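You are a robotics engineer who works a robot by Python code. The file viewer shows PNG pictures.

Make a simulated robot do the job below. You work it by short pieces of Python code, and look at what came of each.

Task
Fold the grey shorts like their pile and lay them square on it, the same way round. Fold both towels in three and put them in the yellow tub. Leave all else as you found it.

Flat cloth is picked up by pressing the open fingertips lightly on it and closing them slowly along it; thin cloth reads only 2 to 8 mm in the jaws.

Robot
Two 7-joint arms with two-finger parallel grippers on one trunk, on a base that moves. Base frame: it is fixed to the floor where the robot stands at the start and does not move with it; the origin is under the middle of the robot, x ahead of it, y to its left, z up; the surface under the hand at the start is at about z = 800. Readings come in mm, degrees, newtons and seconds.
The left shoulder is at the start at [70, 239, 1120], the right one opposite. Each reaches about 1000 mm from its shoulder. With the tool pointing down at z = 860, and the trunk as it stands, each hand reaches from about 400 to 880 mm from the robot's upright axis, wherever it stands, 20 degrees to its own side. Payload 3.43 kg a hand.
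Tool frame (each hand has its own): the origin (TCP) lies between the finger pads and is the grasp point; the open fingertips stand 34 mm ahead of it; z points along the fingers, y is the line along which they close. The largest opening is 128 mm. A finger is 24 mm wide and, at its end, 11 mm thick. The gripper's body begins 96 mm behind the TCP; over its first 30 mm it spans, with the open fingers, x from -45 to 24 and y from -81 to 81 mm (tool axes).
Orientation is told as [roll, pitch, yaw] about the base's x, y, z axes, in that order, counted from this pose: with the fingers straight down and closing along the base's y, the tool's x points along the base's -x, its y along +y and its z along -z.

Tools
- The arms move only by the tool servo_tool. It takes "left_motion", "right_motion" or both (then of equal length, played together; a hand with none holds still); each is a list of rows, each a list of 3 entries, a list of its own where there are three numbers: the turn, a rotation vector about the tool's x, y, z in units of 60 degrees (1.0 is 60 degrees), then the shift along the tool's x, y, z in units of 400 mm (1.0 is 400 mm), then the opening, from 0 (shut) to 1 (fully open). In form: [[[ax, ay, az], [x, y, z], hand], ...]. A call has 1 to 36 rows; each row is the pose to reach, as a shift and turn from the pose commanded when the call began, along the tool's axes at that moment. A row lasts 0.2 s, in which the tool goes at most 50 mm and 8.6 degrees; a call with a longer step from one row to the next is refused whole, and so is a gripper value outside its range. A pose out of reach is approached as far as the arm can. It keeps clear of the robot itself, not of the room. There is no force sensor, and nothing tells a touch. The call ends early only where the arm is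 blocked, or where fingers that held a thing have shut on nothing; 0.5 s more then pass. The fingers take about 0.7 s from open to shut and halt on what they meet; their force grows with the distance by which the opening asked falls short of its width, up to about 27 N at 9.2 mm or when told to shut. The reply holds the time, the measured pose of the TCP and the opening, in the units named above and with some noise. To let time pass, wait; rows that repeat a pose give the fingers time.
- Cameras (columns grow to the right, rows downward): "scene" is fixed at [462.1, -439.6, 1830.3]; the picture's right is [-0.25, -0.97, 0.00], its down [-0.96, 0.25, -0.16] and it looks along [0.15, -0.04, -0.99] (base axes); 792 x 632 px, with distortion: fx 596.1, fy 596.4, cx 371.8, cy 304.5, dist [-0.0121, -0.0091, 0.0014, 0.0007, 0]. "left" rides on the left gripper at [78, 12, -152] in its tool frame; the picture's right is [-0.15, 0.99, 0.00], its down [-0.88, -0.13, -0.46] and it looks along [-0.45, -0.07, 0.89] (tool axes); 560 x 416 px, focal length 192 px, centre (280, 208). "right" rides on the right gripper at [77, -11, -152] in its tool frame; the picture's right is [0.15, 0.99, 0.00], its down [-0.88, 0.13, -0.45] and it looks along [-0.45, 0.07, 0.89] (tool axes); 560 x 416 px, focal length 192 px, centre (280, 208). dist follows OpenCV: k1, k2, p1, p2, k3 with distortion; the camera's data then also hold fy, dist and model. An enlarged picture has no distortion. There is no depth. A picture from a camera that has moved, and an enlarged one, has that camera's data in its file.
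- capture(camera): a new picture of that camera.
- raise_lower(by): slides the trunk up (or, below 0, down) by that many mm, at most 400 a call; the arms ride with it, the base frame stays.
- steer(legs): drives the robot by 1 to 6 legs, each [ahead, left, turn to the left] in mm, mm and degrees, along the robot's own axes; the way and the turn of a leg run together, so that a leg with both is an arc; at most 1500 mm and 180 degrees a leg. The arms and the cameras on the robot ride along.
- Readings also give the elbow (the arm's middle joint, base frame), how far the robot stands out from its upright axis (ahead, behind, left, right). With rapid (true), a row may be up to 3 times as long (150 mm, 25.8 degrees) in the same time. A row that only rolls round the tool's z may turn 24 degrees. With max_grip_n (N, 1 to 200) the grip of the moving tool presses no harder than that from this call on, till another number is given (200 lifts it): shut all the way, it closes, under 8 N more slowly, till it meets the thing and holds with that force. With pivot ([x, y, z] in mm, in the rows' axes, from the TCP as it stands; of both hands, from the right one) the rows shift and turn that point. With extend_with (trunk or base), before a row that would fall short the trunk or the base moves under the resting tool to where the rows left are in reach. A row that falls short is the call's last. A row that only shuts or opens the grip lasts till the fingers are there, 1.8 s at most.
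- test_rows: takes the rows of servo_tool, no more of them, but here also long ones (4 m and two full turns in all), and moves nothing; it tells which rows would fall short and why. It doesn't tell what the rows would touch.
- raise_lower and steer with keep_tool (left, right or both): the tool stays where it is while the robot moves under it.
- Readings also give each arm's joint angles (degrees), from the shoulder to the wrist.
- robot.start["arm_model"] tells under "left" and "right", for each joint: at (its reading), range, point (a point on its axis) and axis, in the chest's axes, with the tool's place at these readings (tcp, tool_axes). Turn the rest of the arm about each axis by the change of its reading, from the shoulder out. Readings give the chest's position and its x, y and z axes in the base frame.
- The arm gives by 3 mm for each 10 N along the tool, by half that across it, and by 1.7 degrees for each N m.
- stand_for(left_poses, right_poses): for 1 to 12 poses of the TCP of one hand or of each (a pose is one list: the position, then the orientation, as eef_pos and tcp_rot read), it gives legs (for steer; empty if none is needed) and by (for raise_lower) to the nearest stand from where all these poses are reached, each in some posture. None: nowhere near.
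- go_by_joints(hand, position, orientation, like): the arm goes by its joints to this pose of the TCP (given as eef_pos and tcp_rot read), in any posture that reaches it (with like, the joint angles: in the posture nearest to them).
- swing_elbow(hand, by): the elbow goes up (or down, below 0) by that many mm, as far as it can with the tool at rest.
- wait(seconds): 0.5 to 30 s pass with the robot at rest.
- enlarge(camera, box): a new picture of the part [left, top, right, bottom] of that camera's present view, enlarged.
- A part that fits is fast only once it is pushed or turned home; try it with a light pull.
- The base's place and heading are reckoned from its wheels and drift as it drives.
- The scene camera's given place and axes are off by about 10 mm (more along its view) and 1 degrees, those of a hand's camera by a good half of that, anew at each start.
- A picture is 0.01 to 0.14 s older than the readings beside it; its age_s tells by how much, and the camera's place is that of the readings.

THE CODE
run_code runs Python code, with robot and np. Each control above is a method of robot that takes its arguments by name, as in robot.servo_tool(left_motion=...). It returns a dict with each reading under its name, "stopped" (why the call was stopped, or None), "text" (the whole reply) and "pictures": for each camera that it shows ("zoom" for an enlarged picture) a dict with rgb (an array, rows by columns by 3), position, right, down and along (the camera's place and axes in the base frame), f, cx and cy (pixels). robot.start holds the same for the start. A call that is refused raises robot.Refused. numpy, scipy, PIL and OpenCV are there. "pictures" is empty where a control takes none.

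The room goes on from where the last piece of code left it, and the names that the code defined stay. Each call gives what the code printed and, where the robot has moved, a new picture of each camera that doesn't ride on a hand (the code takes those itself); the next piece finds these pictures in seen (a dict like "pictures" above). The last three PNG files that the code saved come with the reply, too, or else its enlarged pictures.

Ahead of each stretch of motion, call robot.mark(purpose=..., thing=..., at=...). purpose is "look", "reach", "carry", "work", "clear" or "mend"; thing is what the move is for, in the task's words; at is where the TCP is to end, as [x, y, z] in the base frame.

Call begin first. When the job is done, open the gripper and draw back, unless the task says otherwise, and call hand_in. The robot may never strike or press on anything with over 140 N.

Request:
begin()

```text
The code runs in /workdir/runs/start0.
time: 0.0
left_eef_pos: [668.9, -45.1, 1054.0]
left_tcp_rot: [0.1, 0.1, 0.1]
left_opening: 127.9
left_joint angles: [105.8, 4.0, -89.3, 65.4, 103.6, -98.0, 62.5]
left_elbow: [483.0, 237.0, 1237.0]
right_eef_pos: [334.8, -501.9, 1009.7]
right_tcp_rot: [0.1, -0.1, 0.2]
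right_opening: 127.9
right_joint angles: [18.9, 124.3, -22.0, 130.3, 115.8, -70.0, 23.2]
right_elbow: [24.0, -600.0, 1349.0]
trunk travel left (down, up): [-600.0, 340.0]
robot x, y, heading: [1.7, 1.0, -0.2]
stands out: [720.0, 300.0, 310.0, 690.0]
chest position: [3.6, -2.2, 1119.8]
chest axes: [[1.0, 0.0001, -0.0032], [-0.0001, 1.0, 0.002], [0.0032, -0.002, 1.0]]
at 0 s; pictures: scene
```

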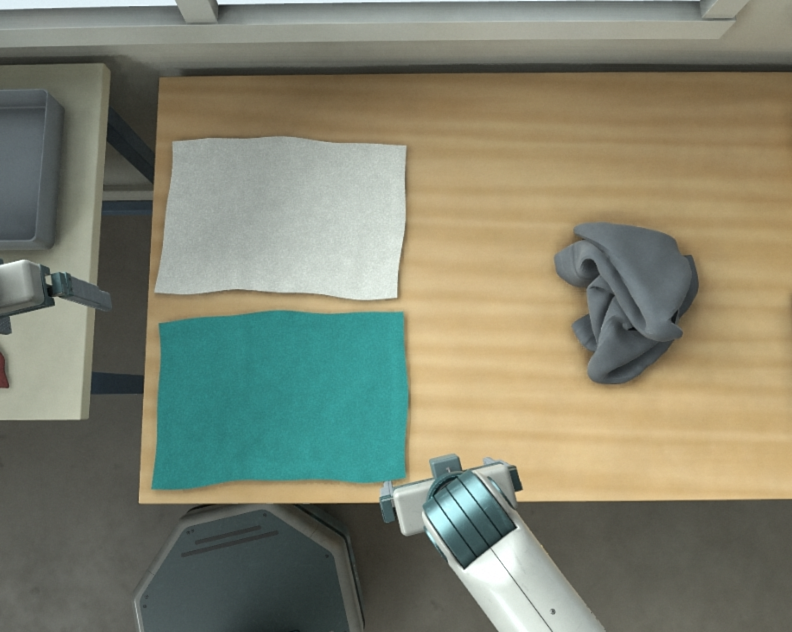

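```python
from PIL import Image
import json
print({k:v for k,v in robot.start.items() if k not in('pictures',)})
for c in ['scene','left','right']:
    r=robot.capture(camera=c)
    p=r['pictures'][c]
    print(c,{k:v for k,v in p.items() if k!='rgb'})
    im=Image.fromarray(p['rgb'])
    im=im.resize((im.width*2,im.height*2),Image.LANCZOS)
    im.save(f'{c}.png')
```

```text
{'stopped': None, 'text': 'time: 0.0\nleft_eef_pos: [668.9, -45.1, 1054.0]\nleft_tcp_rot: [0.1, 0.1, 0.1]\nleft_opening: 127.9\nleft_joint angles: [105.8, 4.0, -89.3, 65.4, 103.6, -98.0, 62.5]\nleft_elbow: [483.0, 237.0, 1237.0]\nright_eef_pos: [334.8, -501.9, 1009.7]\nright_tcp_rot: [0.1, -0.1, 0.2]\nright_opening: 127.9\nright_joint angles: [18.9, 124.3, -22.0, 130.3, 115.8, -70.0, 23.2]\nright_elbow: [24.0, -600.0, 1349.0]\ntrunk travel left (down, up): [-600.0, 340.0]\nrobot x, y, heading: [1.7, 1.0, -0.2]\nstands out: [720.0, 300.0, 310.0, 690.0]\nchest position: [3.6, -2.2, 1119.8]\nchest axes: [[1.0, 0.0001, -0.0032], [-0.0001, 1.0, 0.002], [0.0032, -0.002, 1.0]]', 'time': 0.0, 'left_eef_pos': [668.9, -45.1, 1054.0], 'left_tcp_rot': [0.1, 0.1, 0.1], 'left_opening': 127.9, 'left_joint angles': [105.8, 4.0, -89.3, 65.4, 103.6, -98.0, 62.5], 'left_elbow': [483.0, 237.0, 1237.0], 'right_eef_pos': [334.8, -501.9, 1009.7], 'right_tcp_rot': [0.1, -0.1, 0.2], 'right_opening': 127.9, 'right_joint angles': [18.9, 124.3, -22.0, 130.3, 115.8, -70.0, 23.2], 'right_elbow': [24.0, -600.0, 1349.0], 'trunk travel left (down, up)': [-600.0, 340.0], 'robot x, y, heading': [1.7, 1.0, -0.2], 'stands out': [720.0, 300.0, 310.0, 690.0], 'chest position': [3.6, -2.2, 1119.8], 'chest axes': [[1.0, 0.0001, -0.0032], [-0.0001, 1.0, 0.002], [0.0032, -0.002, 1.0]], 'arm_model': {'left': {'at': [105.8, 4.03, -89.3, 65.4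, 103.62, -98.03, 62.55], 'range': [[-66.0, 170.0], [-23.0, 147.0], [-147.0, 147.0], [2.0, 144.0], [-164.0, 164.0], [-115.0, 115.0], [-172.0, 172.0]], 'point': [[66.4, 165.5, 0.2], [66.4, 241.7, 0.1], [189.6, 250.8, 35.4], [479.3, 239.5, 118.8], [556.2, 160.6, 142.0], [660.9, -40.2, 175.1], [661.2, -40.3, 120.1]], 'axis': [[0.0, -1.0, 0.002], [-0.2753, 0.0019, 0.9613], [-0.959, -0.0708, -0.2745], [0.2761, -0.0141, -0.961], [-0.4576, 0.8774, -0.1443], [-0.8864, -0.4628, -0.0029], [-0.0048, 0.0028, 1.0]], 'slides': [False, False, False, False, False, False, False], 'tcp': [662.1, -40.8, -60.9], 'tool_axes': [[-1.0, -0.0021, -0.0048], [-0.0021, 1.0, -0.0028], [0.0048, -0.0028, -1.0]]}, 'right': {'at': [18.92, 124.28, -22.01, 130.27, 115.79, -70.01, 23.21], 'range': [[-66.0, 170.0], [-23.0, 147.0], [-147.0, 147.0], [2.0, 144.0], [-164.0, 164.0], [-115.0, 115.0], [-172.0, 172.0]], 'point': [[66.4, -161.0, 0.9], [66.4, -237.2, 1.1], [42.7, -343.3, 69.7], [19.3, -597.6, 230.1], [128.5, -582.5, 207.4], [326.5, -497.3, 130.4], [326.9, -497.4, 75.4]], 'axis': [[0.0, -1.0, 0.002], [-0.9449, -0.0007, -0.3272], [-0.1843, -0.8253, 0.5338], [0.1034, 0.5238, 0.8455], [0.8649, 0.3724, -0.3365], [0.3973, -0.9177, 0.0054], [0.0074, -0.0027, -1.0]], 'slides': [False, False, False, False, False, False, False], 'tcp': [328.2, -497.9, -105.6], 'tool_axes': [[-1.0, -0.0035, -0.0074], [-0.0035, 1.0, -0.0027], [0.0074, -0.0027, -1.0]]}}}
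scene {'position': array([ 462.1, -439.6, 1830.3]), 'right': array([-0.2505, -0.9681,  0.    ]), 'down': array([-0.9556,  0.2473, -0.1601]), 'along': array([ 0.155 , -0.0401, -0.9871]), 'f': 596.1, 'cx': 371.8, 'cy': 304.5, 'fy': 596.4, 'dist': array([-0.0121, -0.0091,  0.0014,  0.0007,  0.    ]), 'model': 'radial', 'age_s': 0.104}
left {'position': array([ 591.3,  -33.3, 1206.2]), 'right': array([1.444e-01, 9.895e-01, 1.000e-04]), 'down': array([ 0.8819, -0.1287,  0.4535]), 'along': array([ 0.4488, -0.0653, -0.8912]), 'f': 192.5, 'cx': 280.0, 'cy': 208.0, 'age_s': 0.119}
right {'position': array([ 257.9, -514. , 1162.1]), 'right': array([-1.501e-01,  9.887e-01,  3.000e-04]), 'down': array([0.8799, 0.1335, 0.456 ]), 'along': array([ 0.4508,  0.0687, -0.89  ]), 'f': 192.5, 'cx': 280.0, 'cy': 208.0, 'age_s': 0.112}
at 0 s; pictures: scene.png, left.png, right.png
```

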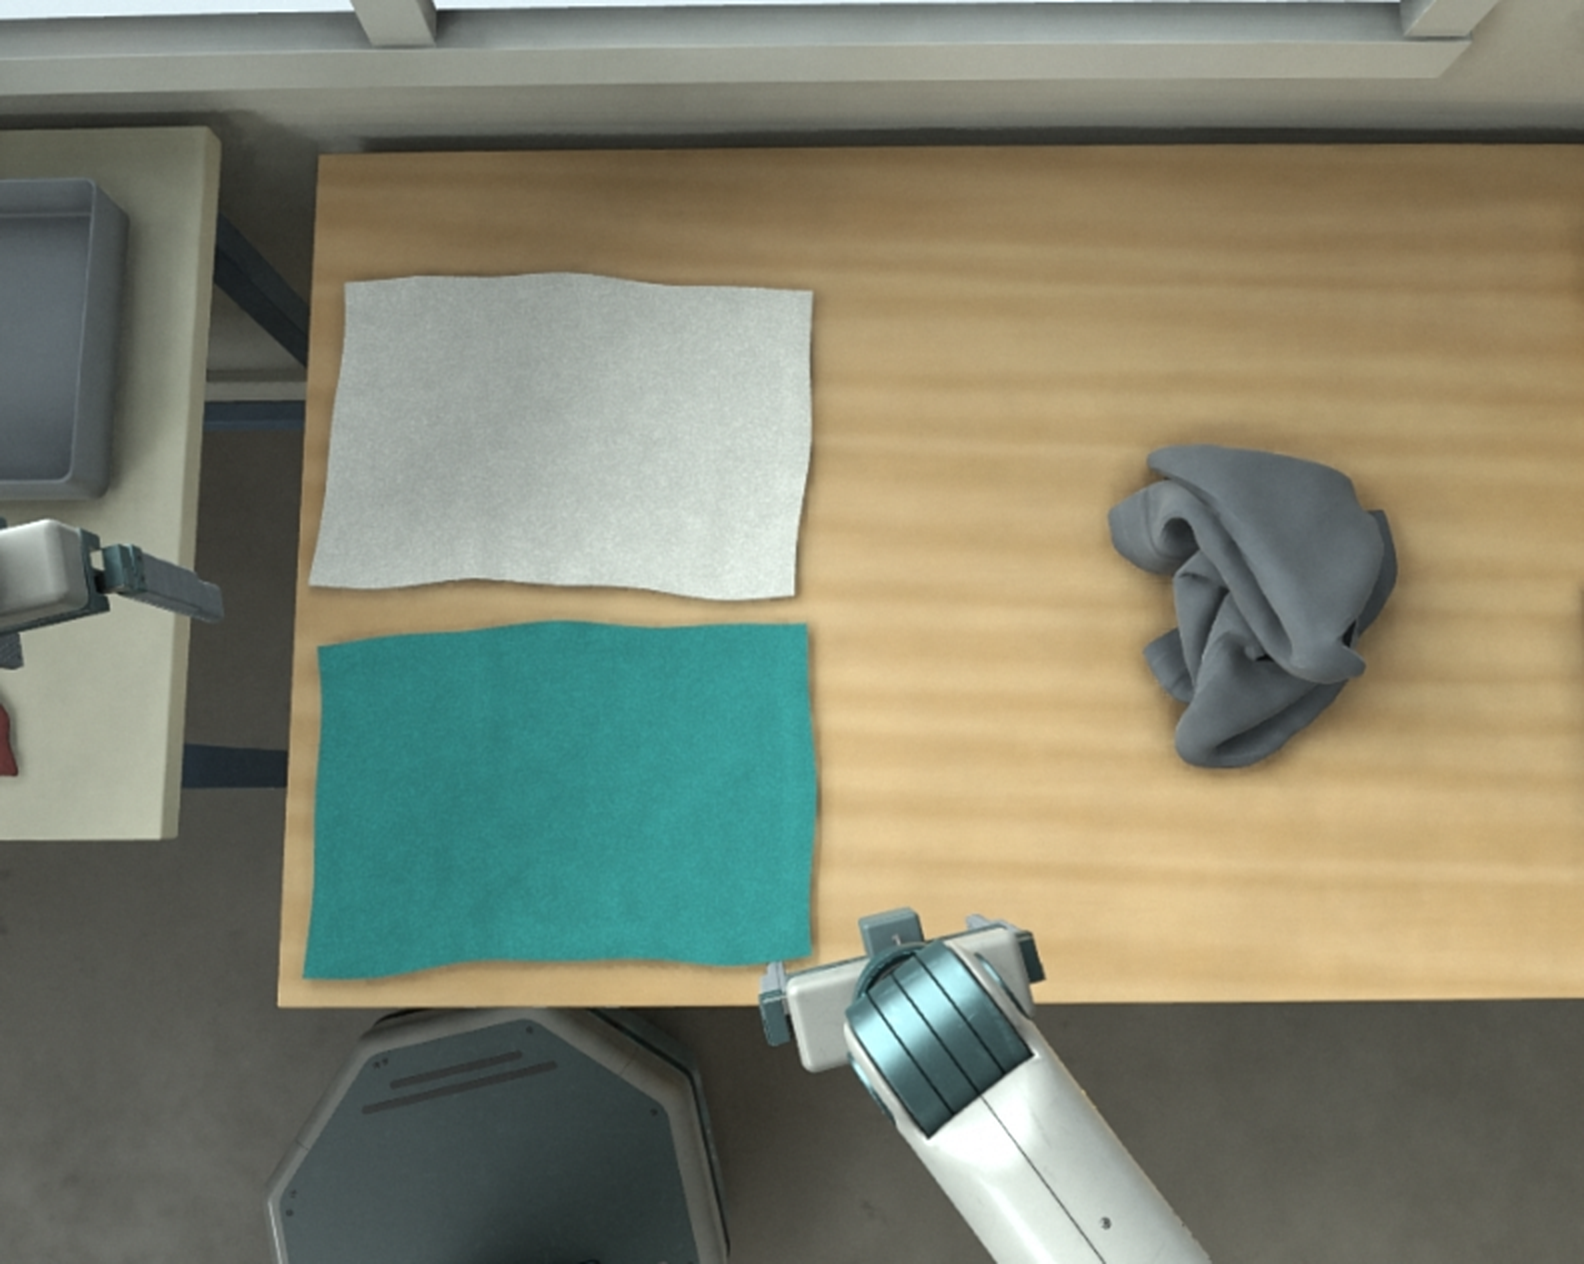

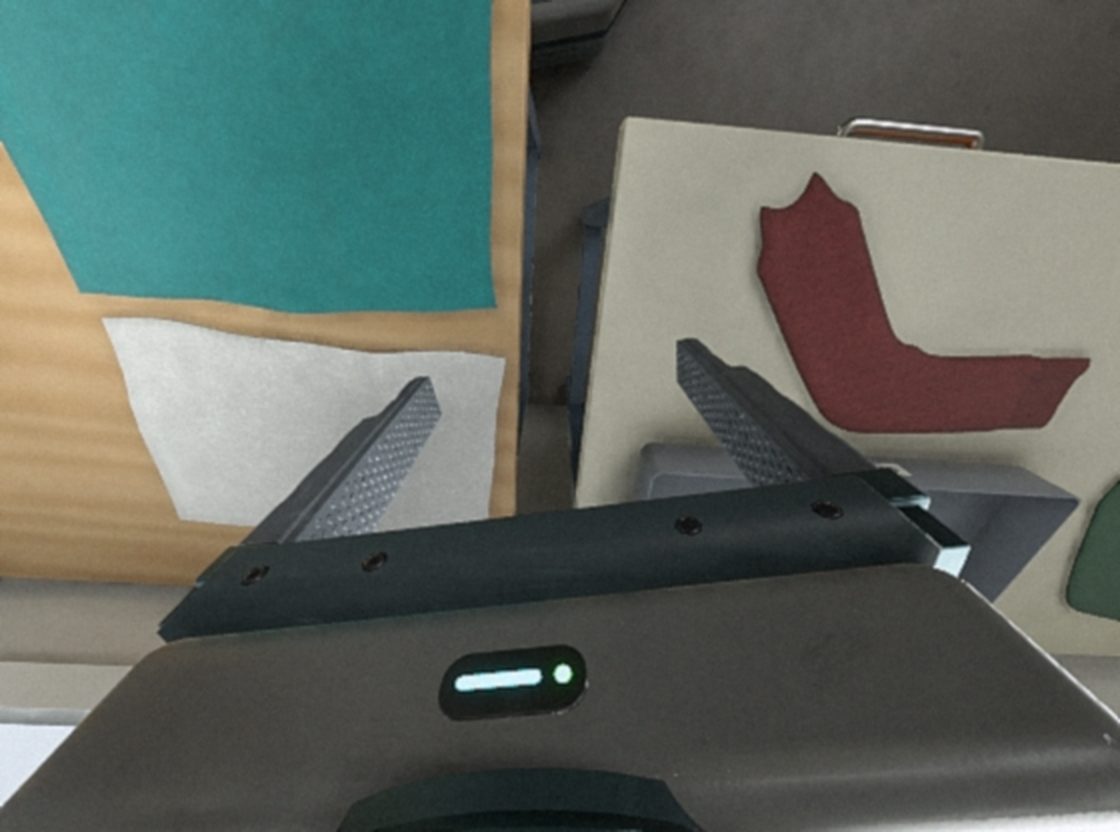

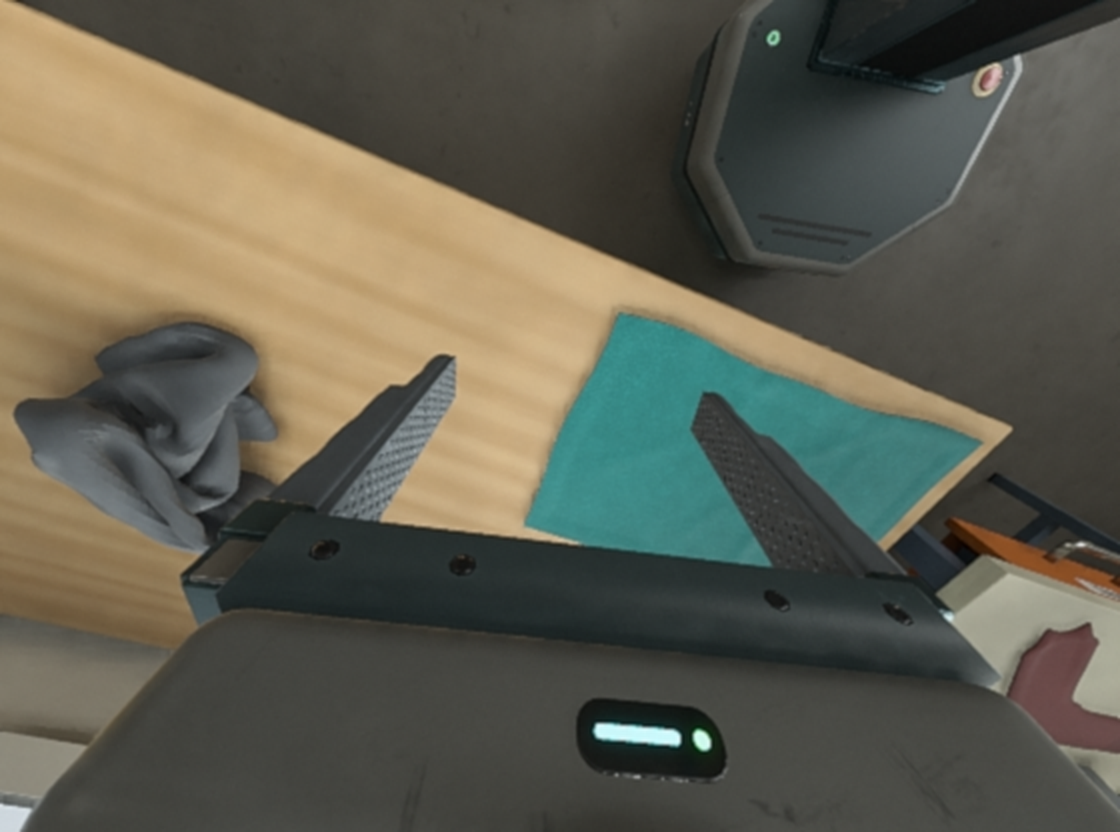

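```python
import cv2
from scipy.spatial.transform import Rotation as Rot
def ray(p,uv):
    uv=np.atleast_2d(np.array(uv,float))
    K=np.array([[p['f'],0,p['cx']],[0,p.get('fy',p['f']),p['cy']],[0,0,1]])
    d=np.array(p.get('dist',np.zeros(5)),float) if p.get('dist') is not None else np.zeros(5)
    n=cv2.undistortPoints(uv.reshape(-1,1,2),K,d).reshape(-1,2)
    return n[:,:1]*np.array(p['right'])+n[:,1:]*np.array(p['down'])+np.array(p['along'])
def bp(p,uv,z=800):
    r=ray(p,uv); o=np.array(p['position'])
    t=(z-o[2])/r[:,2]
    return o+t[:,None]*r
def proj(p,P):
    P=np.atleast_2d(np.array(P,float))-np.array(p['position'])
    Rm=np.array([p['right'],p['down'],p['along']])
    c=P@Rm.T
    zz=np.where(c[:,2]>1e-3,c[:,2],np.nan)
    x=c[:,0]/zz;y=c[:,1]/zz
    d=p.get('dist')
    if d is not None:
        k1,k2,p1,p2,k3=d; r2=x*x+y*y
        f=1+k1*r2+k2*r2**2+k3*r2**3
        x,y=x*f+2*p1*x*y+p2*(r2+2*x*x),y*f+p1*(r2+2*y*y)+2*p2*x*y
    return np.c_[p['f']*x+p['cx'],p.get('fy',p['f'])*y+p['cy']]
def tri(ps,uvs):
    A=np.zeros((3,3));b=np.zeros(3)
    for p,uv in zip(ps,uvs):
        r=ray(p,uv)[0];r/=np.linalg.norm(r)
        M=np.eye(3)-np.outer(r,r);A+=M;b+=M@np.array(p['position'])
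    X=np.linalg.solve(A,b)
    return X,[np.round(proj(p,X)[0]-uv,1) for p,uv in zip(ps,uvs)]
S0=robot.capture(camera='scene')['pictures']['scene']
L0=robot.capture(camera='left')['pictures']['left']
R0=robot.capture(camera='right')['pictures']['right']
np.set_printoptions(suppress=True,precision=1,linewidth=150)
pts={'tabNL':(139,503),'tabFL':(159.5,77.5),'tabNR':(790,499),'tabFR':(790,72),
'wFL':(173,141.5),'wFR':(406,146),'wNR':(397,297.5),'wNL':(155,292),
'tFL':(159.5,323.5),'tFR':(403,312),'tNR':(405,477),'tNL':(152,488),'sh':(630,300),'sideNR':(88,419),'sideFR':(104,63)}
for k,v in pts.items(): print(k,bp(S0,v)[0])
print(tri([S0,R0],[(139,503),(506,214)]))
print(tri([S0,R0,L0],[(403,312),(263,262),(39.5,146)]))
print(tri([S0,L0],[(159.5,323.5),(248,153.5)]))
print(tri([S0,L0],[(155,292),(252,179)]))
print(tri([S0,L0],[(397,297.5),(52,159.5)]))
print(tri([S0,L0],[(406,146),(90,259)]))
print(tri([S0,R0],[(152,488),(490,220)]))
```

```text
tabNL [397.2 -21.8 800. ]
tabFL [1142.  -203.6  800. ]
tabNR [  129.3 -1077.6   800. ]
tabFR [  858.3 -1359.7   800. ]
wFL [1009.8 -203.4  800. ]
wFR [ 893.1 -615.8  800. ]
wNR [ 624.8 -527.4  800. ]
wNL [ 741.3 -117.4  800. ]
tFL [ 684.4 -114.2  800. ]
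tFR [ 597.4 -530.9  800. ]
tNR [ 327.2 -462.   800. ]
tNL [415.5 -47.6 800. ]
sh [ 518.3 -922.5  800. ]
sideNR [554.2  36.5 800. ]
sideFR [1198.6 -107.2  800. ]
(array([388.6, -20.2, 807.1]), [array([-1.6,  6.2]), array([-5.4,  3. ])])
(array([ 589.8, -517.2,  809.1]), [array([-6.2,  5.4]), array([-5.1,  0.3]), array([0.8, 2.4])])
(array([ 673.5, -112.5,  795.7]), [array([1.1, 6.5]), array([0.6, 5.7])])
(array([ 732. , -115.7,  788.8]), [array([2.4, 6.4]), array([1.2, 5.2])])
(array([ 619.7, -527.2,  795.4]), [array([0.5, 3.2]), array([1.1, 2.8])])
(array([ 891.5, -618.9,  787.8]), [array([1.4, 3.2]), array([0.9, 2. ])])
(array([406.7, -45.8, 808. ]), [array([-1.8,  6.3]), array([-5.4,  2.9])])
at 0 s; pictures: none, as the robot has not moved
```

```python
def save(rgb,name,s=1):
    im=Image.fromarray(rgb)
    if s!=1: im=im.resize((int(im.width*s),int(im.height*s)),Image.LANCZOS)
    im.save(name)
z=robot.enlarge(camera='scene',box=[530,190,792,400])['pictures']['zoom']; print(z['rgb'].shape,{k:v for k,v in z.items() if k!='rgb'}); save(z['rgb'],'a.png')
z=robot.enlarge(camera='left',box=[380,100,560,330])['pictures']['zoom']; save(z['rgb'],'b.png')
z=robot.enlarge(camera='right',box=[0,0,200,350])['pictures']['zoom']; save(z['rgb'],'c.png')
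```

```text
(632, 792, 3) {'position': array([ 462.1, -439.6, 1830.3]), 'right': array([-0.3, -1. ,  0. ]), 'down': array([-1. ,  0.2, -0.2]), 'along': array([ 0.2, -0. , -1. ]), 'f': 1778.2, 'cx': -472.0, 'cy': 346.2, 'age_s': 0.104}
at 0 s; pictures: a.png, b.png, c.png
```

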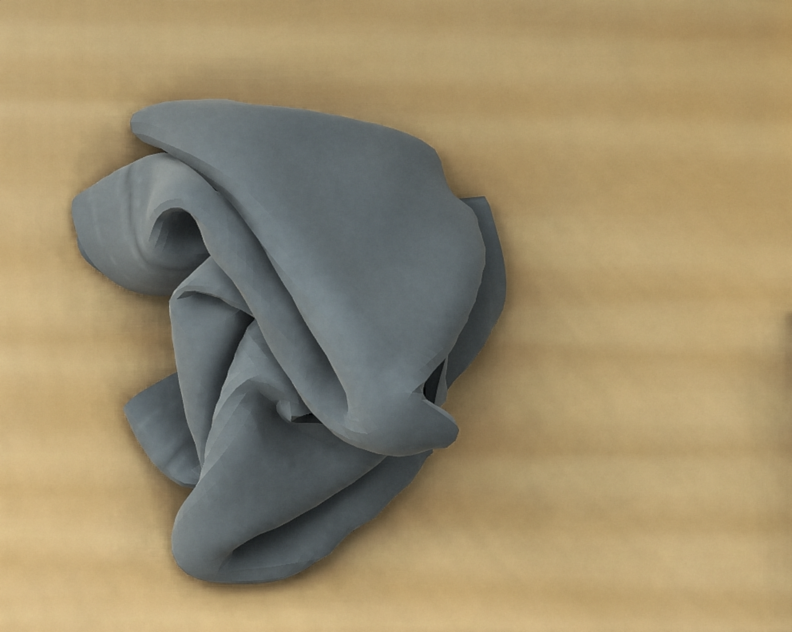

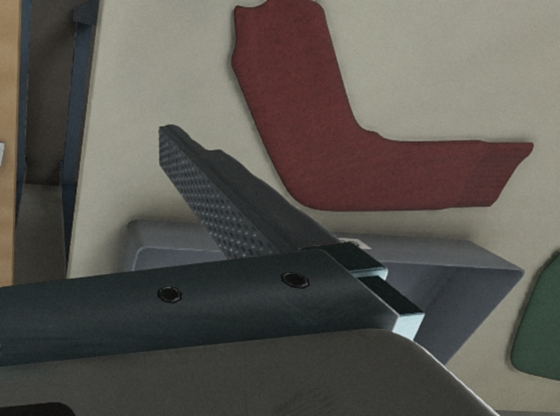

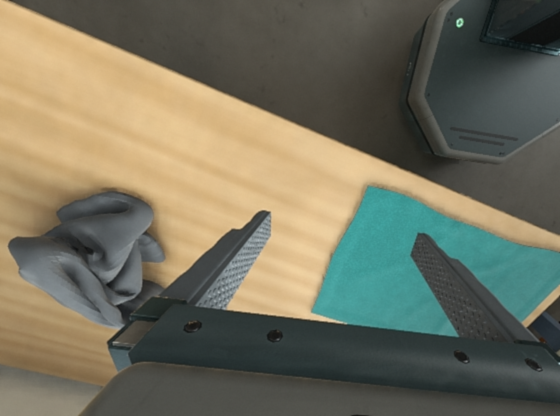

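```python
from scipy.spatial.transform import Slerp
TH=np.radians(-14.2)
RT=Rot.from_euler('z',TH).as_matrix()   # table frame (a,l,z) -> base
def T2B(p): return np.array(p,float)@RT.T
def B2T(p): return np.array(p,float)@RT
RD=np.diag([-1.,1,-1])
def Rb(rpy): return Rot.from_euler('xyz',rpy,degrees=True).as_matrix()@RD
def rpy_of(Rm): return Rot.from_matrix(Rm@RD).as_euler('xyz',degrees=True)
def Rt(yaw=0,pitch=0,roll=0): # orientation in the table frame
    return RT@Rb([roll,pitch,yaw])
CMD={};LAST={}
def sync(r,hands=('left','right')):
    for h in hands:
        op=CMD[h][2] if h in CMD else r[h+'_opening']/128
        CMD[h]=(np.array(r[h+'_eef_pos'],float),Rb(r[h+'_tcp_rot']),min(1.,op))
sync(robot.start); CMD={h:(CMD[h][0],CMD[h][1],1.0) for h in CMD}
def show(r):
    LAST.update(r)
    s=f"t={r['time']} stopped={r['stopped']}"
    for h in('left','right'):
        s+=f"\n {h}: T{B2T(r[h+'_eef_pos'])} rotT{rpy_of(RT.T@Rb(r[h+'_tcp_rot']))} open {r[h+'_opening']} elbowT{B2T(r[h+'_elbow'])} q{r[h+'_joint angles']}"
    b=r['robot x, y, heading']; s+=f"\n base T{B2T([b[0],b[1],0])[:2]} head {b[2]-np.degrees(TH):.1f} chest z {r['chest position'][2]} trunk {r['trunk travel left (down, up)']}"
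    print(s)
def rows_of(h,poses):
    p0,R0_,_=CMD[h]
    out=[]
    for p,Rm,o in poses:
        rv=Rot.from_matrix(R0_.T@Rm).as_rotvec(degrees=True)/60
        out.append([[float(x) for x in rv],[float(x) for x in (R0_.T@(p-p0))/400],float(np.clip(o,0,1))])
    return out
def W(pT=None,R=None,o=None,v=None,n=None):
    return dict(p=None if pT is None else T2B(pT),R=R,o=o,v=v,n=n)
def _fill(h,wps):
    cur=CMD[h];out=[]
    for w in wps:
        cur=(cur[0] if w['p'] is None else w['p'],cur[1] if w['R'] is None else w['R'],cur[2] if w['o'] is None else w['o'])
        out.append(cur)
    return out
def plan(left=None,right=None,v=45,w=8.0):
    hs={h:x for h,x in(('left',left),('right',right)) if x}
    F={h:[CMD[h]]+_fill(h,x) for h,x in hs.items()}
    N=len(next(iter(hs.values()))); assert all(len(x)==N for x in hs.values())
    P={h:[] for h in hs}
    for i in range(N):
        n=1
        for h in hs:
            a,b=F[h][i],F[h][i+1]; vv=hs[h][i]['v'] or v
            ang=np.degrees(Rot.from_matrix(a[1].T@b[1]).magnitude())
            n=max(n,int(np.ceil(np.linalg.norm(b[0]-a[0])/vv-1e-6)),int(np.ceil(ang/w-1e-6)),hs[h][i]['n'] or 1)
        for h in hs:
            a,b=F[h][i],F[h][i+1]
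            rv=Rot.from_matrix(a[1].T@b[1]).as_rotvec()
            for k in range(1,n+1):
                s=k/n
                P[h].append((a[0]+s*(b[0]-a[0]),a[1]@Rot.from_rotvec(rv*s).as_matrix(),a[2]+s*(b[2]-a[2])))
    return P
def test(P):
    n=len(next(iter(P.values()))); idx=np.unique(np.linspace(0,n-1,min(n,36)).round().astype(int))
    r=robot.test_rows(**{h+'_motion':rows_of(h,[P[h][i] for i in idx]) for h in P})
    print(n,'rows:',r['text']); return r
def play(P,quiet=False,**kw):
    n=len(next(iter(P.values()))); k=int(np.ceil(n/36)); 
    for idx in np.array_split(np.arange(n),k):
        r=robot.servo_tool(**{h+'_motion':rows_of(h,[P[h][i] for i in idx]) for h in P},**kw)
        for h in P: CMD[h]=P[h][idx[-1]]
        LAST.update(r)
        err={h:np.linalg.norm(np.array(r[h+'_eef_pos'])-CMD[h][0]) for h in P}
        if r['stopped'] or max(err.values())>12:
            print('!!',r['text'],err); sync(r,list(P)); show(r); raise RuntimeError('stopped')
    if not quiet: show(r)
    return r
def go(left=None,right=None,v=45,w=8.0,quiet=False,**kw): return play(plan(left,right,v,w),quiet,**kw)
def mark(purpose,thing,pT): robot.mark(purpose=purpose,thing=thing,at=[float(round(x)) for x in T2B(pT)])
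def cap(c): return robot.capture(camera=c)['pictures'][c]
show(robot.start)
P=plan(right=[W([520,-400,1150],Rt(0,0,-35))])
print(RT.T@P['right'][-1][1])
test(P)
```

```text
t=0.0 stopped=None
 left: T[ 659.5  120.4 1054. ] rotT[ 0.1  0.1 14.3] open 127.9 elbowT[ 410.1  348.2 1237. ] q[105.8, 4.0, -89.3, 65.4, 103.6, -98.0, 62.5]
 right: T[ 447.7 -404.4 1009.7] rotT[ 0.1 -0.1 14.4] open 127.9 elbowT[ 170.5 -575.8 1349. ] q[18.9, 124.3, -22.0, 130.3, 115.8, -70.0, 23.2]
 base T[1.4 1.4] head 14.0 chest z 1119.8 trunk [-600.0, 340.0]
[[-1.   0.  -0. ]
 [ 0.   0.8 -0.6]
 [-0.  -0.6 -0.8]]
5 rows: every row is in reach
at 0 s; pictures: scene
```

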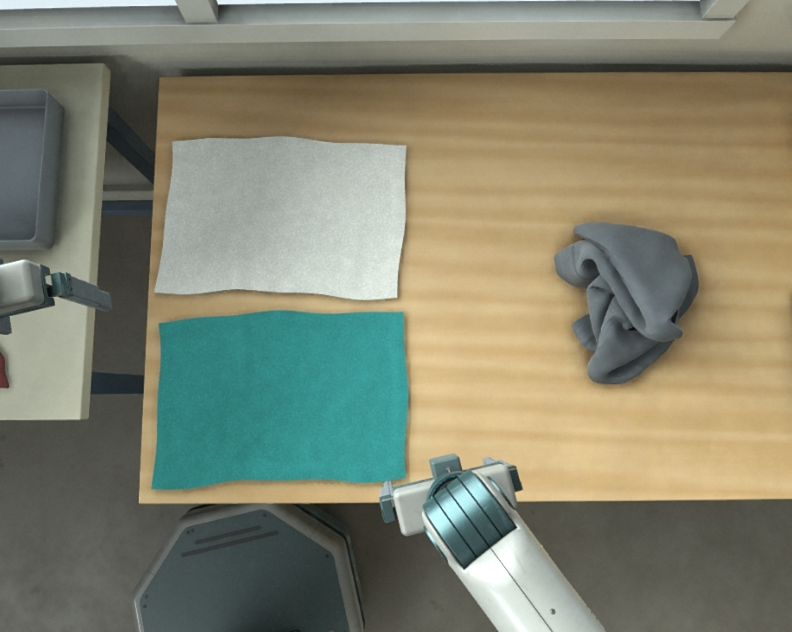

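```python
mark('look','the pile of shorts and the yellow tub',[520,-400,1150])
go(left=[W([600,180,1150],Rt(14,-12,25))],right=[W([520,-400,1150],Rt(0,-15,-35))])
L1=cap('left');R1=cap('right');S1=cap('scene')
save(L1['rgb'],'a.png',2);save(R1['rgb'],'b.png',2)
```

```text
t=2.5 stopped=None
 left: T[ 598.4  181.2 1150.4] rotT[ 25. -12.  14.] open 127.9 elbowT[ 345.4  322.6 1377. ] q[128.3, 2.6, -110.4, 77.7, 110.5, -101.8, 67.1]
 right: T[ 518.6 -399.3 1151.5] rotT[-35. -15.   0.] open 127.9 elbowT[ 236.4 -498.2 1424. ] q[-0.9, 134.2, 12.9, 127.5, 100.2, -92.5, 59.5]
 base T[1.4 1.4] head 14.0 chest z 1120.1 trunk [-600.0, 340.0]
at 3 s; pictures: scene, a.png, b.png
```

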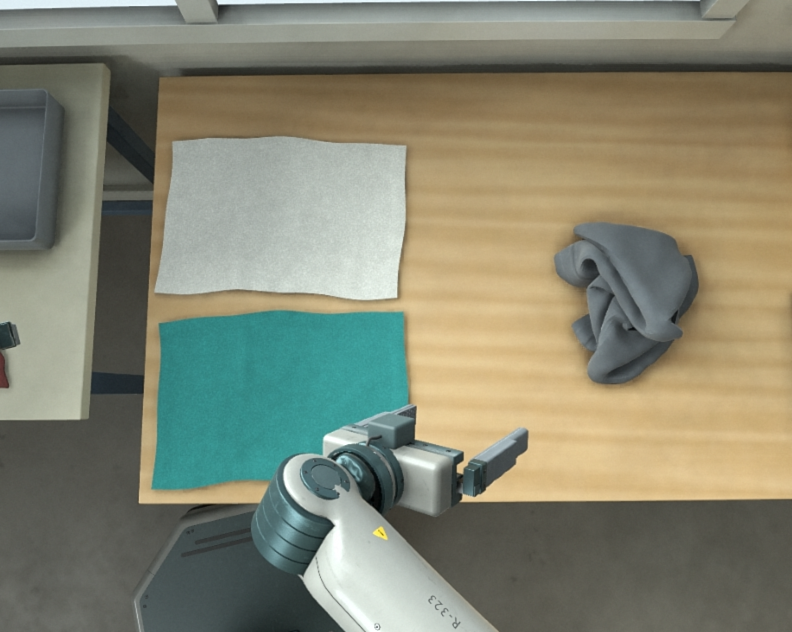

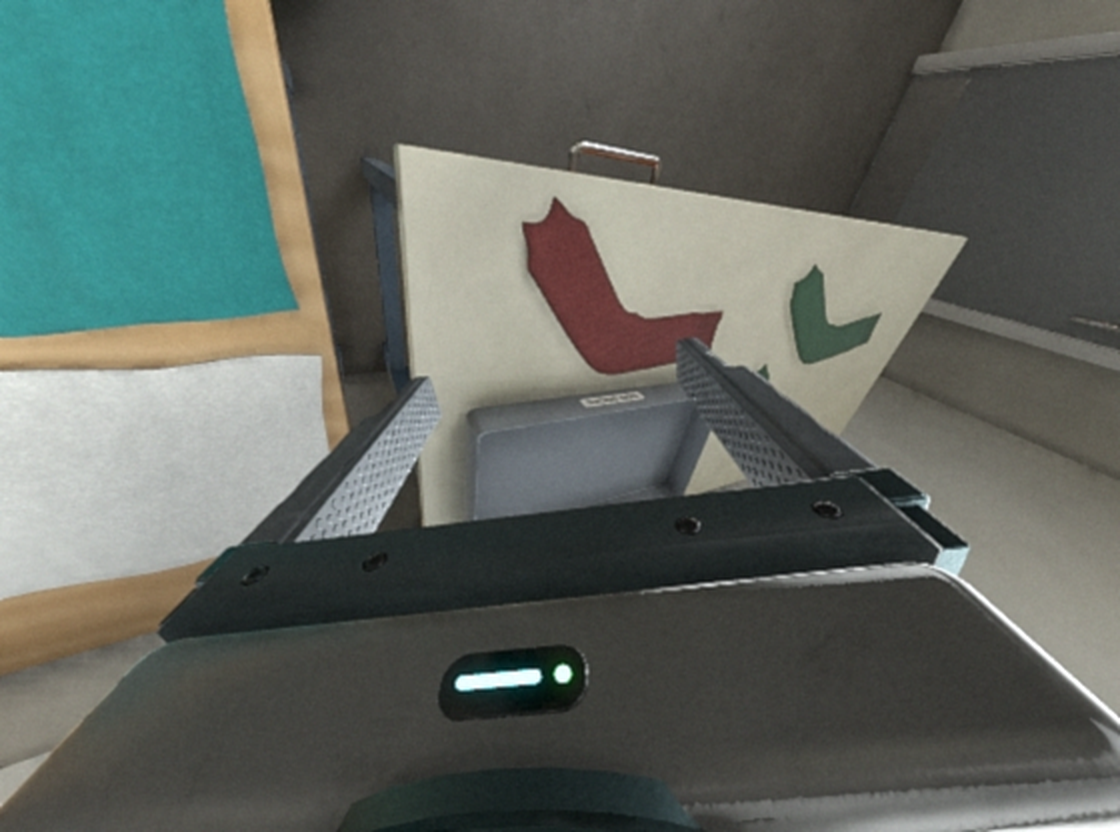

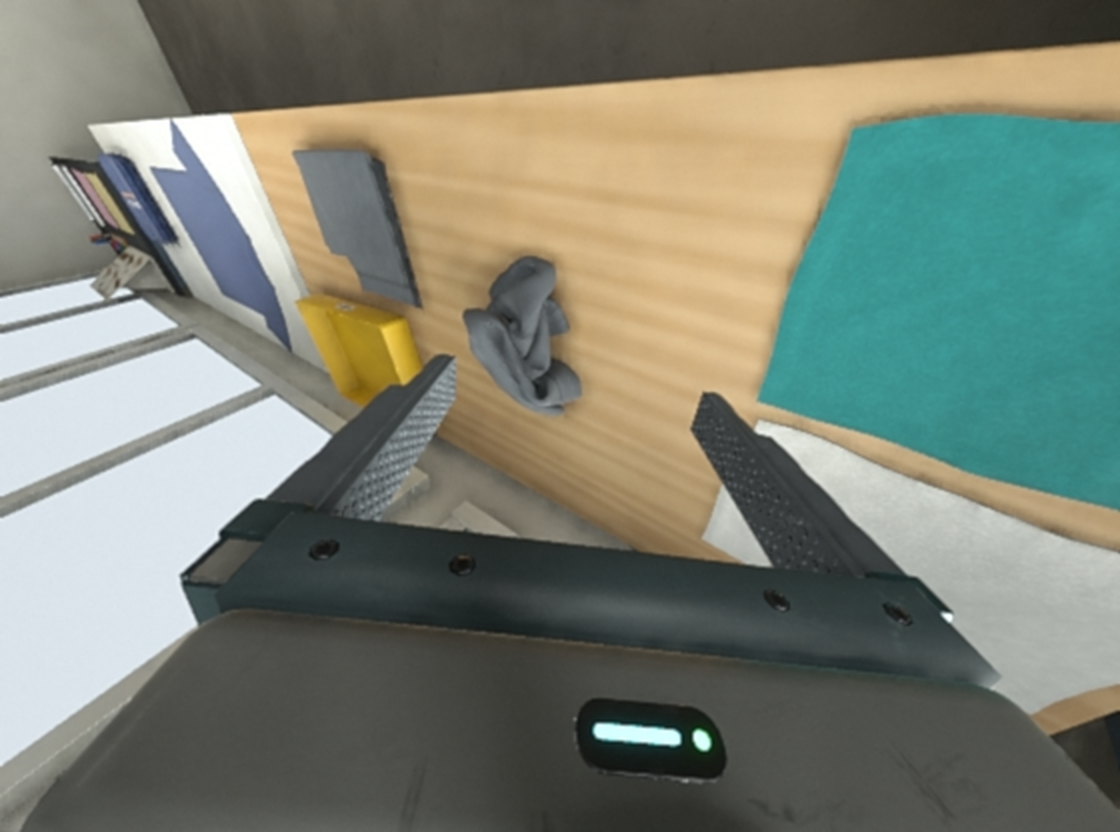

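```python
def zoom(c,box): return robot.enlarge(camera=c,box=[int(b) for b in box])['pictures']['zoom']
def ortho(p,a0,a1,l0,l1,z=800,s=1.0,grid=100,name=None):
    # picture: up = +a, right = -l
    A=np.arange(a1,a0,-1/s);Lr=np.arange(l1,l0,-1/s)
    LL,AA=np.meshgrid(Lr,A)
    uv=proj(p,T2B(np.c_[AA.ravel(),LL.ravel(),np.full(AA.size,z)]))
    uv=np.nan_to_num(uv,nan=-1e4).reshape(AA.shape+(2,)).astype(np.float32)
    im=cv2.remap(p['rgb'],uv[...,0],uv[...,1],cv2.INTER_CUBIC)
    im=np.ascontiguousarray(im)
    if grid:
        ov=im.copy()
        for a in range(int(np.ceil(a0/grid))*grid,int(a1)+1,grid):
            y=int((a1-a)*s);cv2.line(ov,(0,y),(im.shape[1],y),(255,0,0),1)
        for l in range(int(np.ceil(l0/grid))*grid,int(l1)+1,grid):
            x=int((l1-l)*s);cv2.line(ov,(x,0),(x,im.shape[0]),(255,0,0),1)
        im=cv2.addWeighted(ov,0.3,im,0.7,0)
        for a in range(int(np.ceil(a0/grid))*grid,int(a1)+1,grid):
            cv2.putText(im,str(a),(2,int((a1-a)*s)-2),0,0.45,(255,255,0),1)
        for l in range(int(np.ceil(l0/grid))*grid,int(l1)+1,grid):
            cv2.putText(im,str(l),(int((l1-l)*s)+2,12),0,0.45,(255,255,0),1)
    if name: save(im,name)
    return im
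Z1=zoom('right',[110,50,310,220]); save(Z1['rgb'],'a.png',2)
ortho(Z1,350,1200,-1700,-600,z=820,s=1.1,name='b.png');
Z2=zoom('right',[10,40,170,190]); save(Z2['rgb'],'c.png',2)
```

```text
at 3 s; pictures: a.png, b.png, c.png
```

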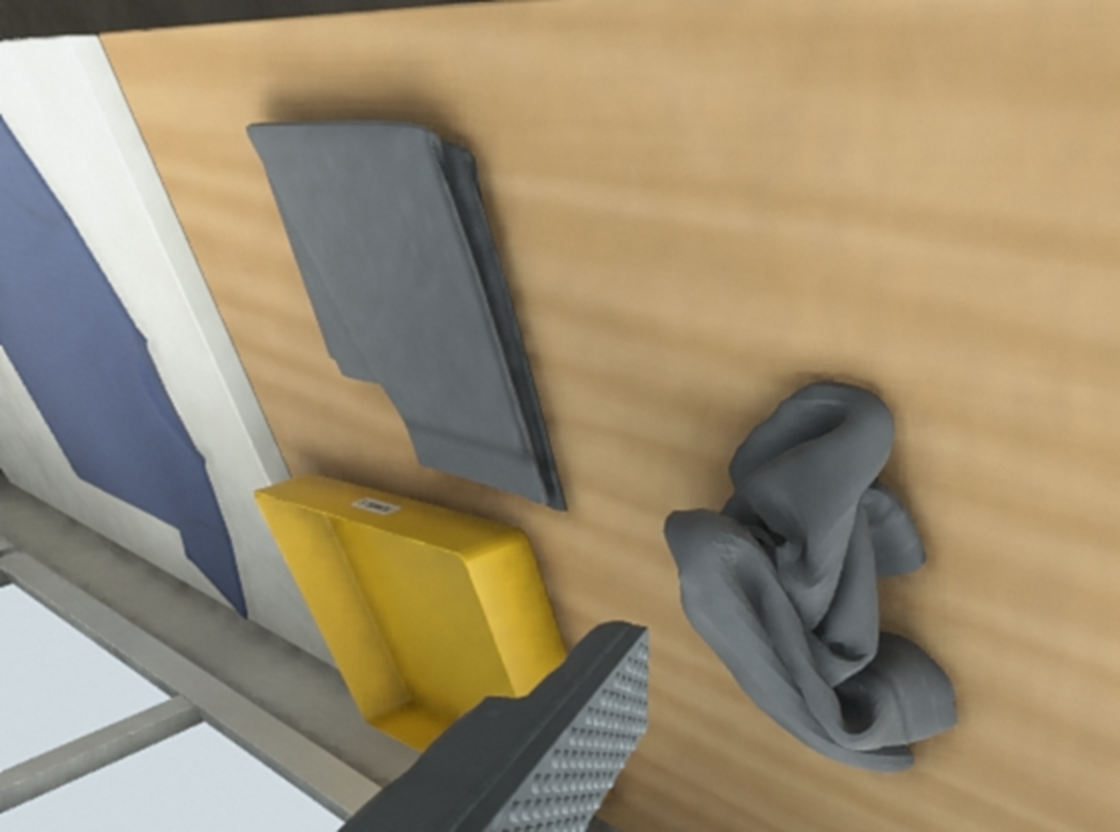

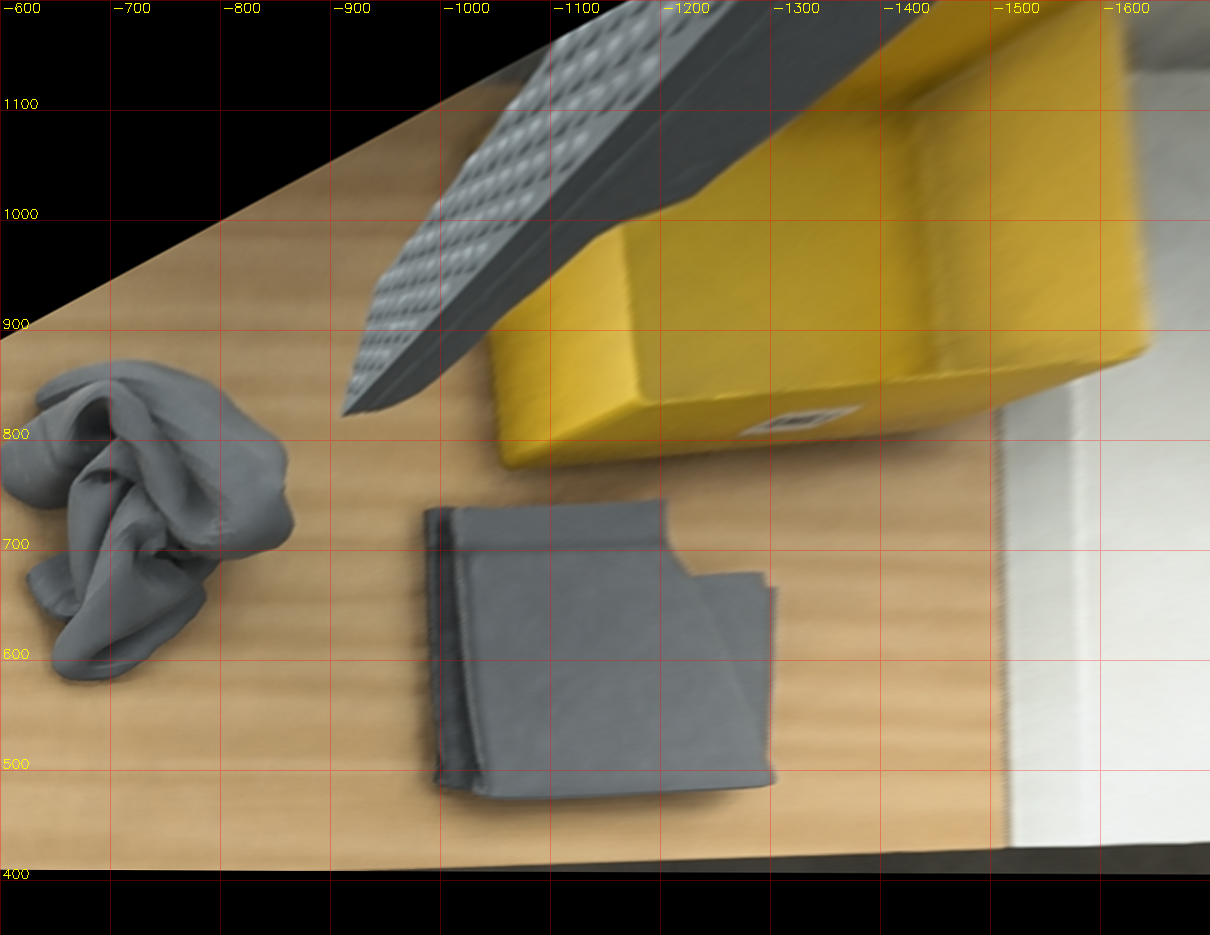

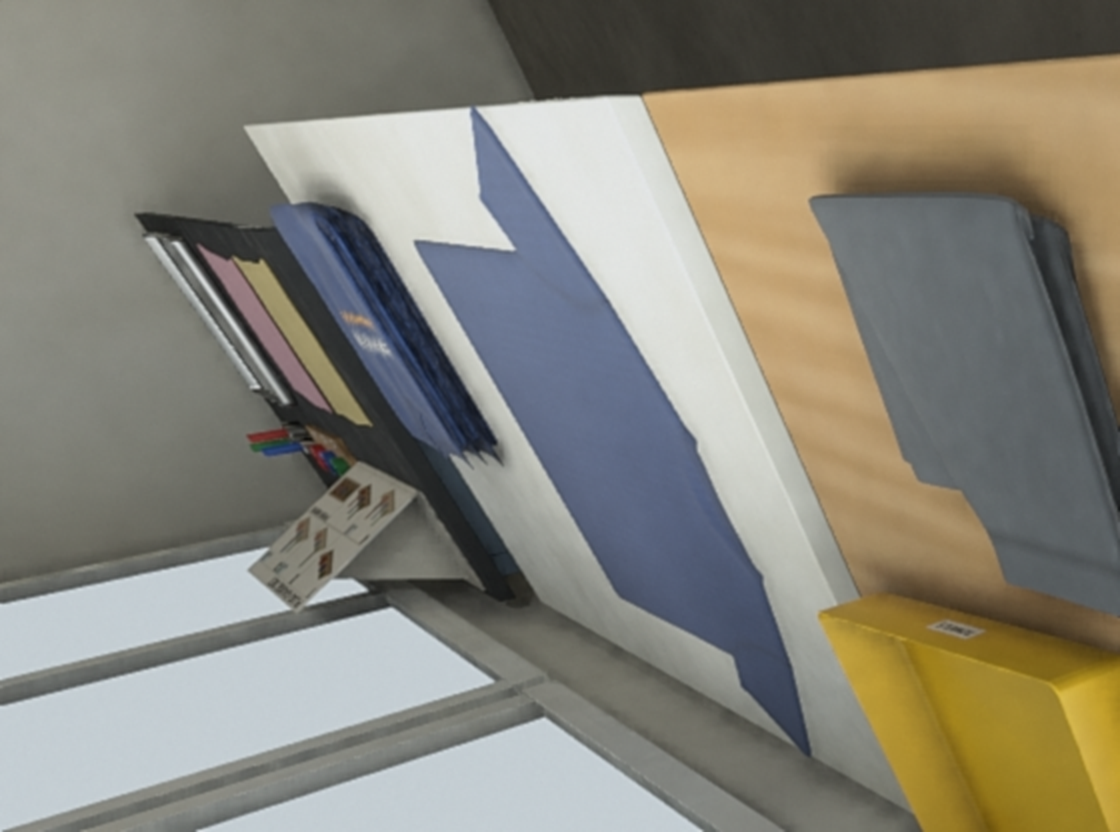

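```python
def baseT():
    b=LAST['robot x, y, heading']; return B2T([b[0],b[1],0])[:2],b[2]-np.degrees(TH)
def leg_to(a,l,head=0):
    p,h=baseT(); d=np.array([a,l])-p; t=head-h
    ang=np.radians(h+t/2); c,s=np.cos(ang),np.sin(ang)
    k=1 if abs(t)<1e-3 else np.radians(t/2)/np.sin(np.radians(t/2))
    return [float(k*(c*d[0]+s*d[1])),float(k*(-s*d[0]+c*d[1])),float(t)]
def drive(a,l,head=0,**kw):
    r=robot.steer(legs=[leg_to(a,l,head)],**kw); sync(r); show(r); return r
print(leg_to(30,-700))
mark('reach','the grey shorts',[650,-670,1150])
r=drive(30,-700)
L2=cap('left');R2=cap('right');S2=cap('scene')
save(L2['rgb'],'a.png',2);save(R2['rgb'],'b.png',2)
```

```text
[-57.23569712124059, -701.3871128936285, -14.0]
t=7.0 stopped=None
 left: T[ 660.2 -664.6 1150.4] rotT[ 25.  -12.   -0.1] open 127.9 elbowT[ 449.8 -464.9 1377. ] q[128.3, 2.5, -110.3, 77.7, 110.5, -101.8, 67.1]
 right: T[  441.9 -1207.6  1150.6] rotT[-34.9 -14.9 -14.1] open 127.9 elbowT[  144.4 -1235.3  1423. ] q[-0.9, 134.2, 12.8, 127.5, 100.2, -92.5, 59.6]
 base T[  35.  -693.5] head -0.3 chest z 1120.1 trunk [-601.0, 339.0]
at 7 s; pictures: scene, a.png, b.png
```

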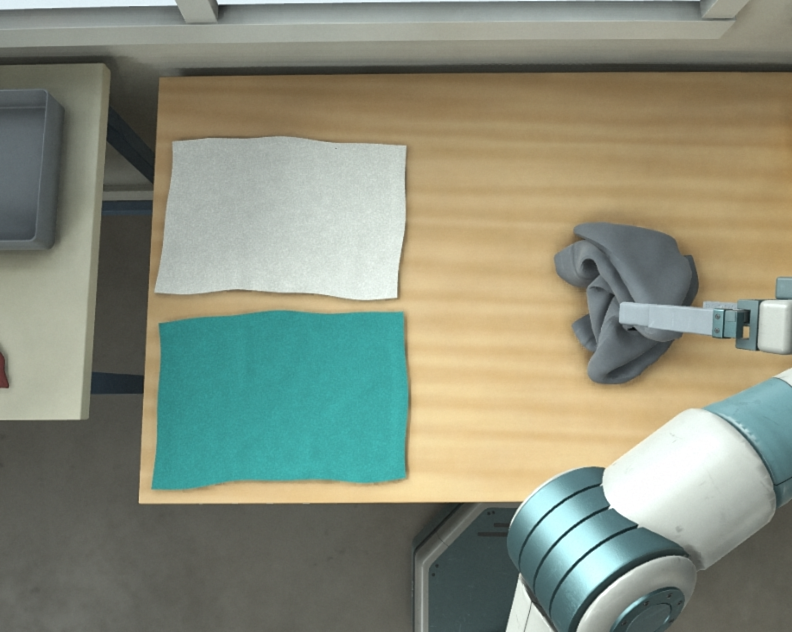

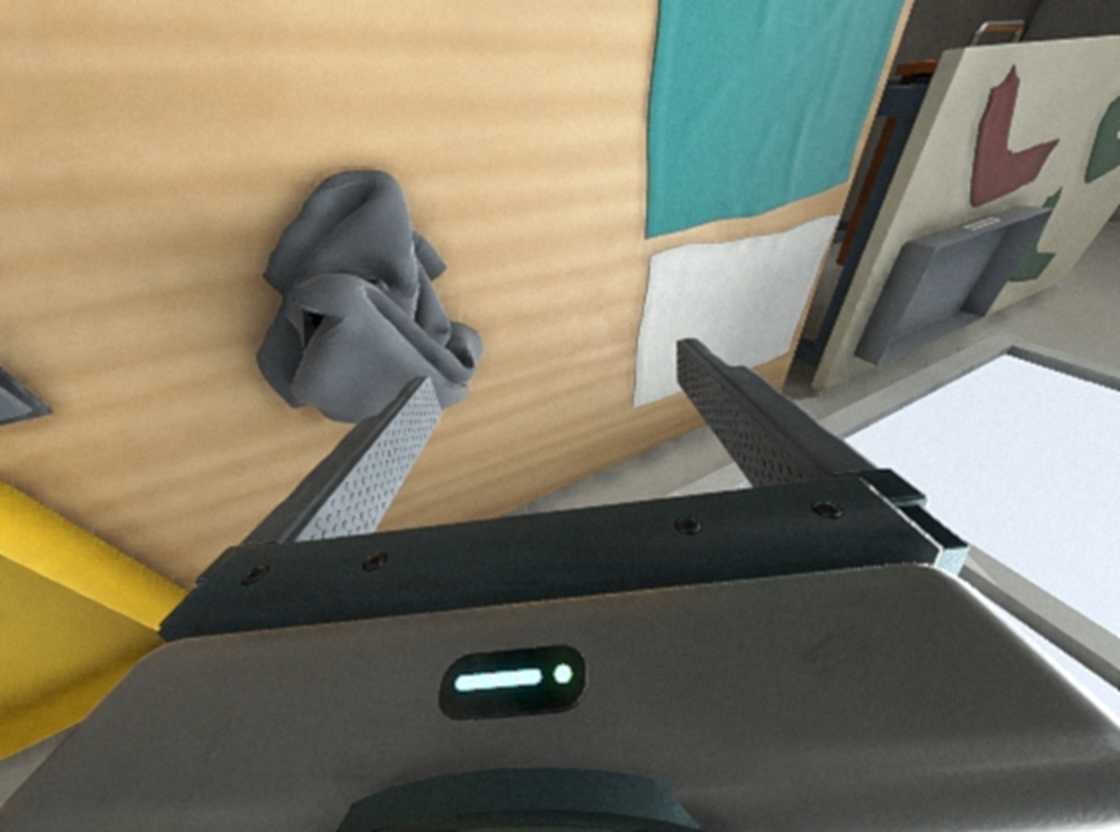

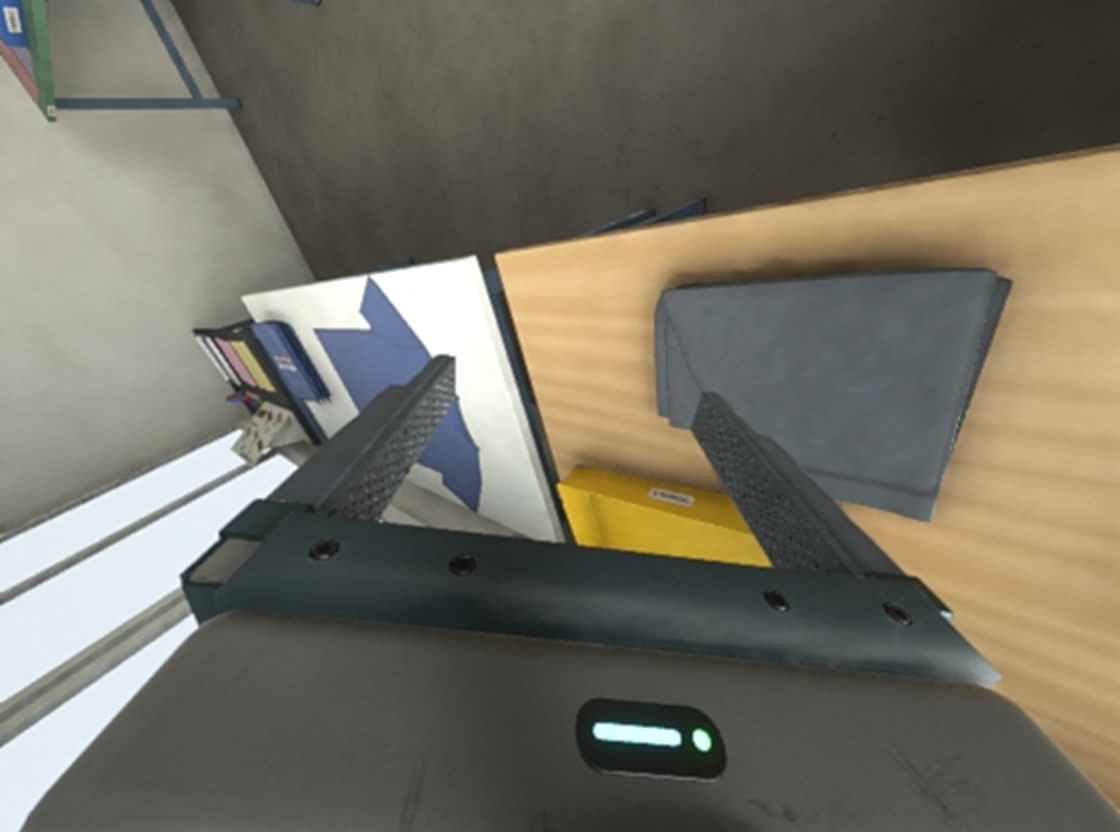

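```python
Zp=zoom('right',[315,115,520,275]); 
def enh(rgb,lo=2,hi=98,mask=None):
    g=rgb.astype(float); 
    grey=(np.abs(g[...,0]-g[...,2])<28)
    v=g.mean(2)[grey]; a,b=np.percentile(v,[lo,hi])
    return np.clip((g-a)/(b-a)*230+10,0,255).astype(np.uint8)
save(enh(Zp['rgb']),'a.png',2)
o=ortho(Zp,430,800,-1330,-950,z=830,s=2.5,grid=50); save(enh(o),'b.png')
Zs=zoom('left',[110,75,270,220]); save(enh(Zs['rgb'])[::-1,::-1],'c.png',2)
```

```text
at 7 s; pictures: a.png, b.png, c.png
```

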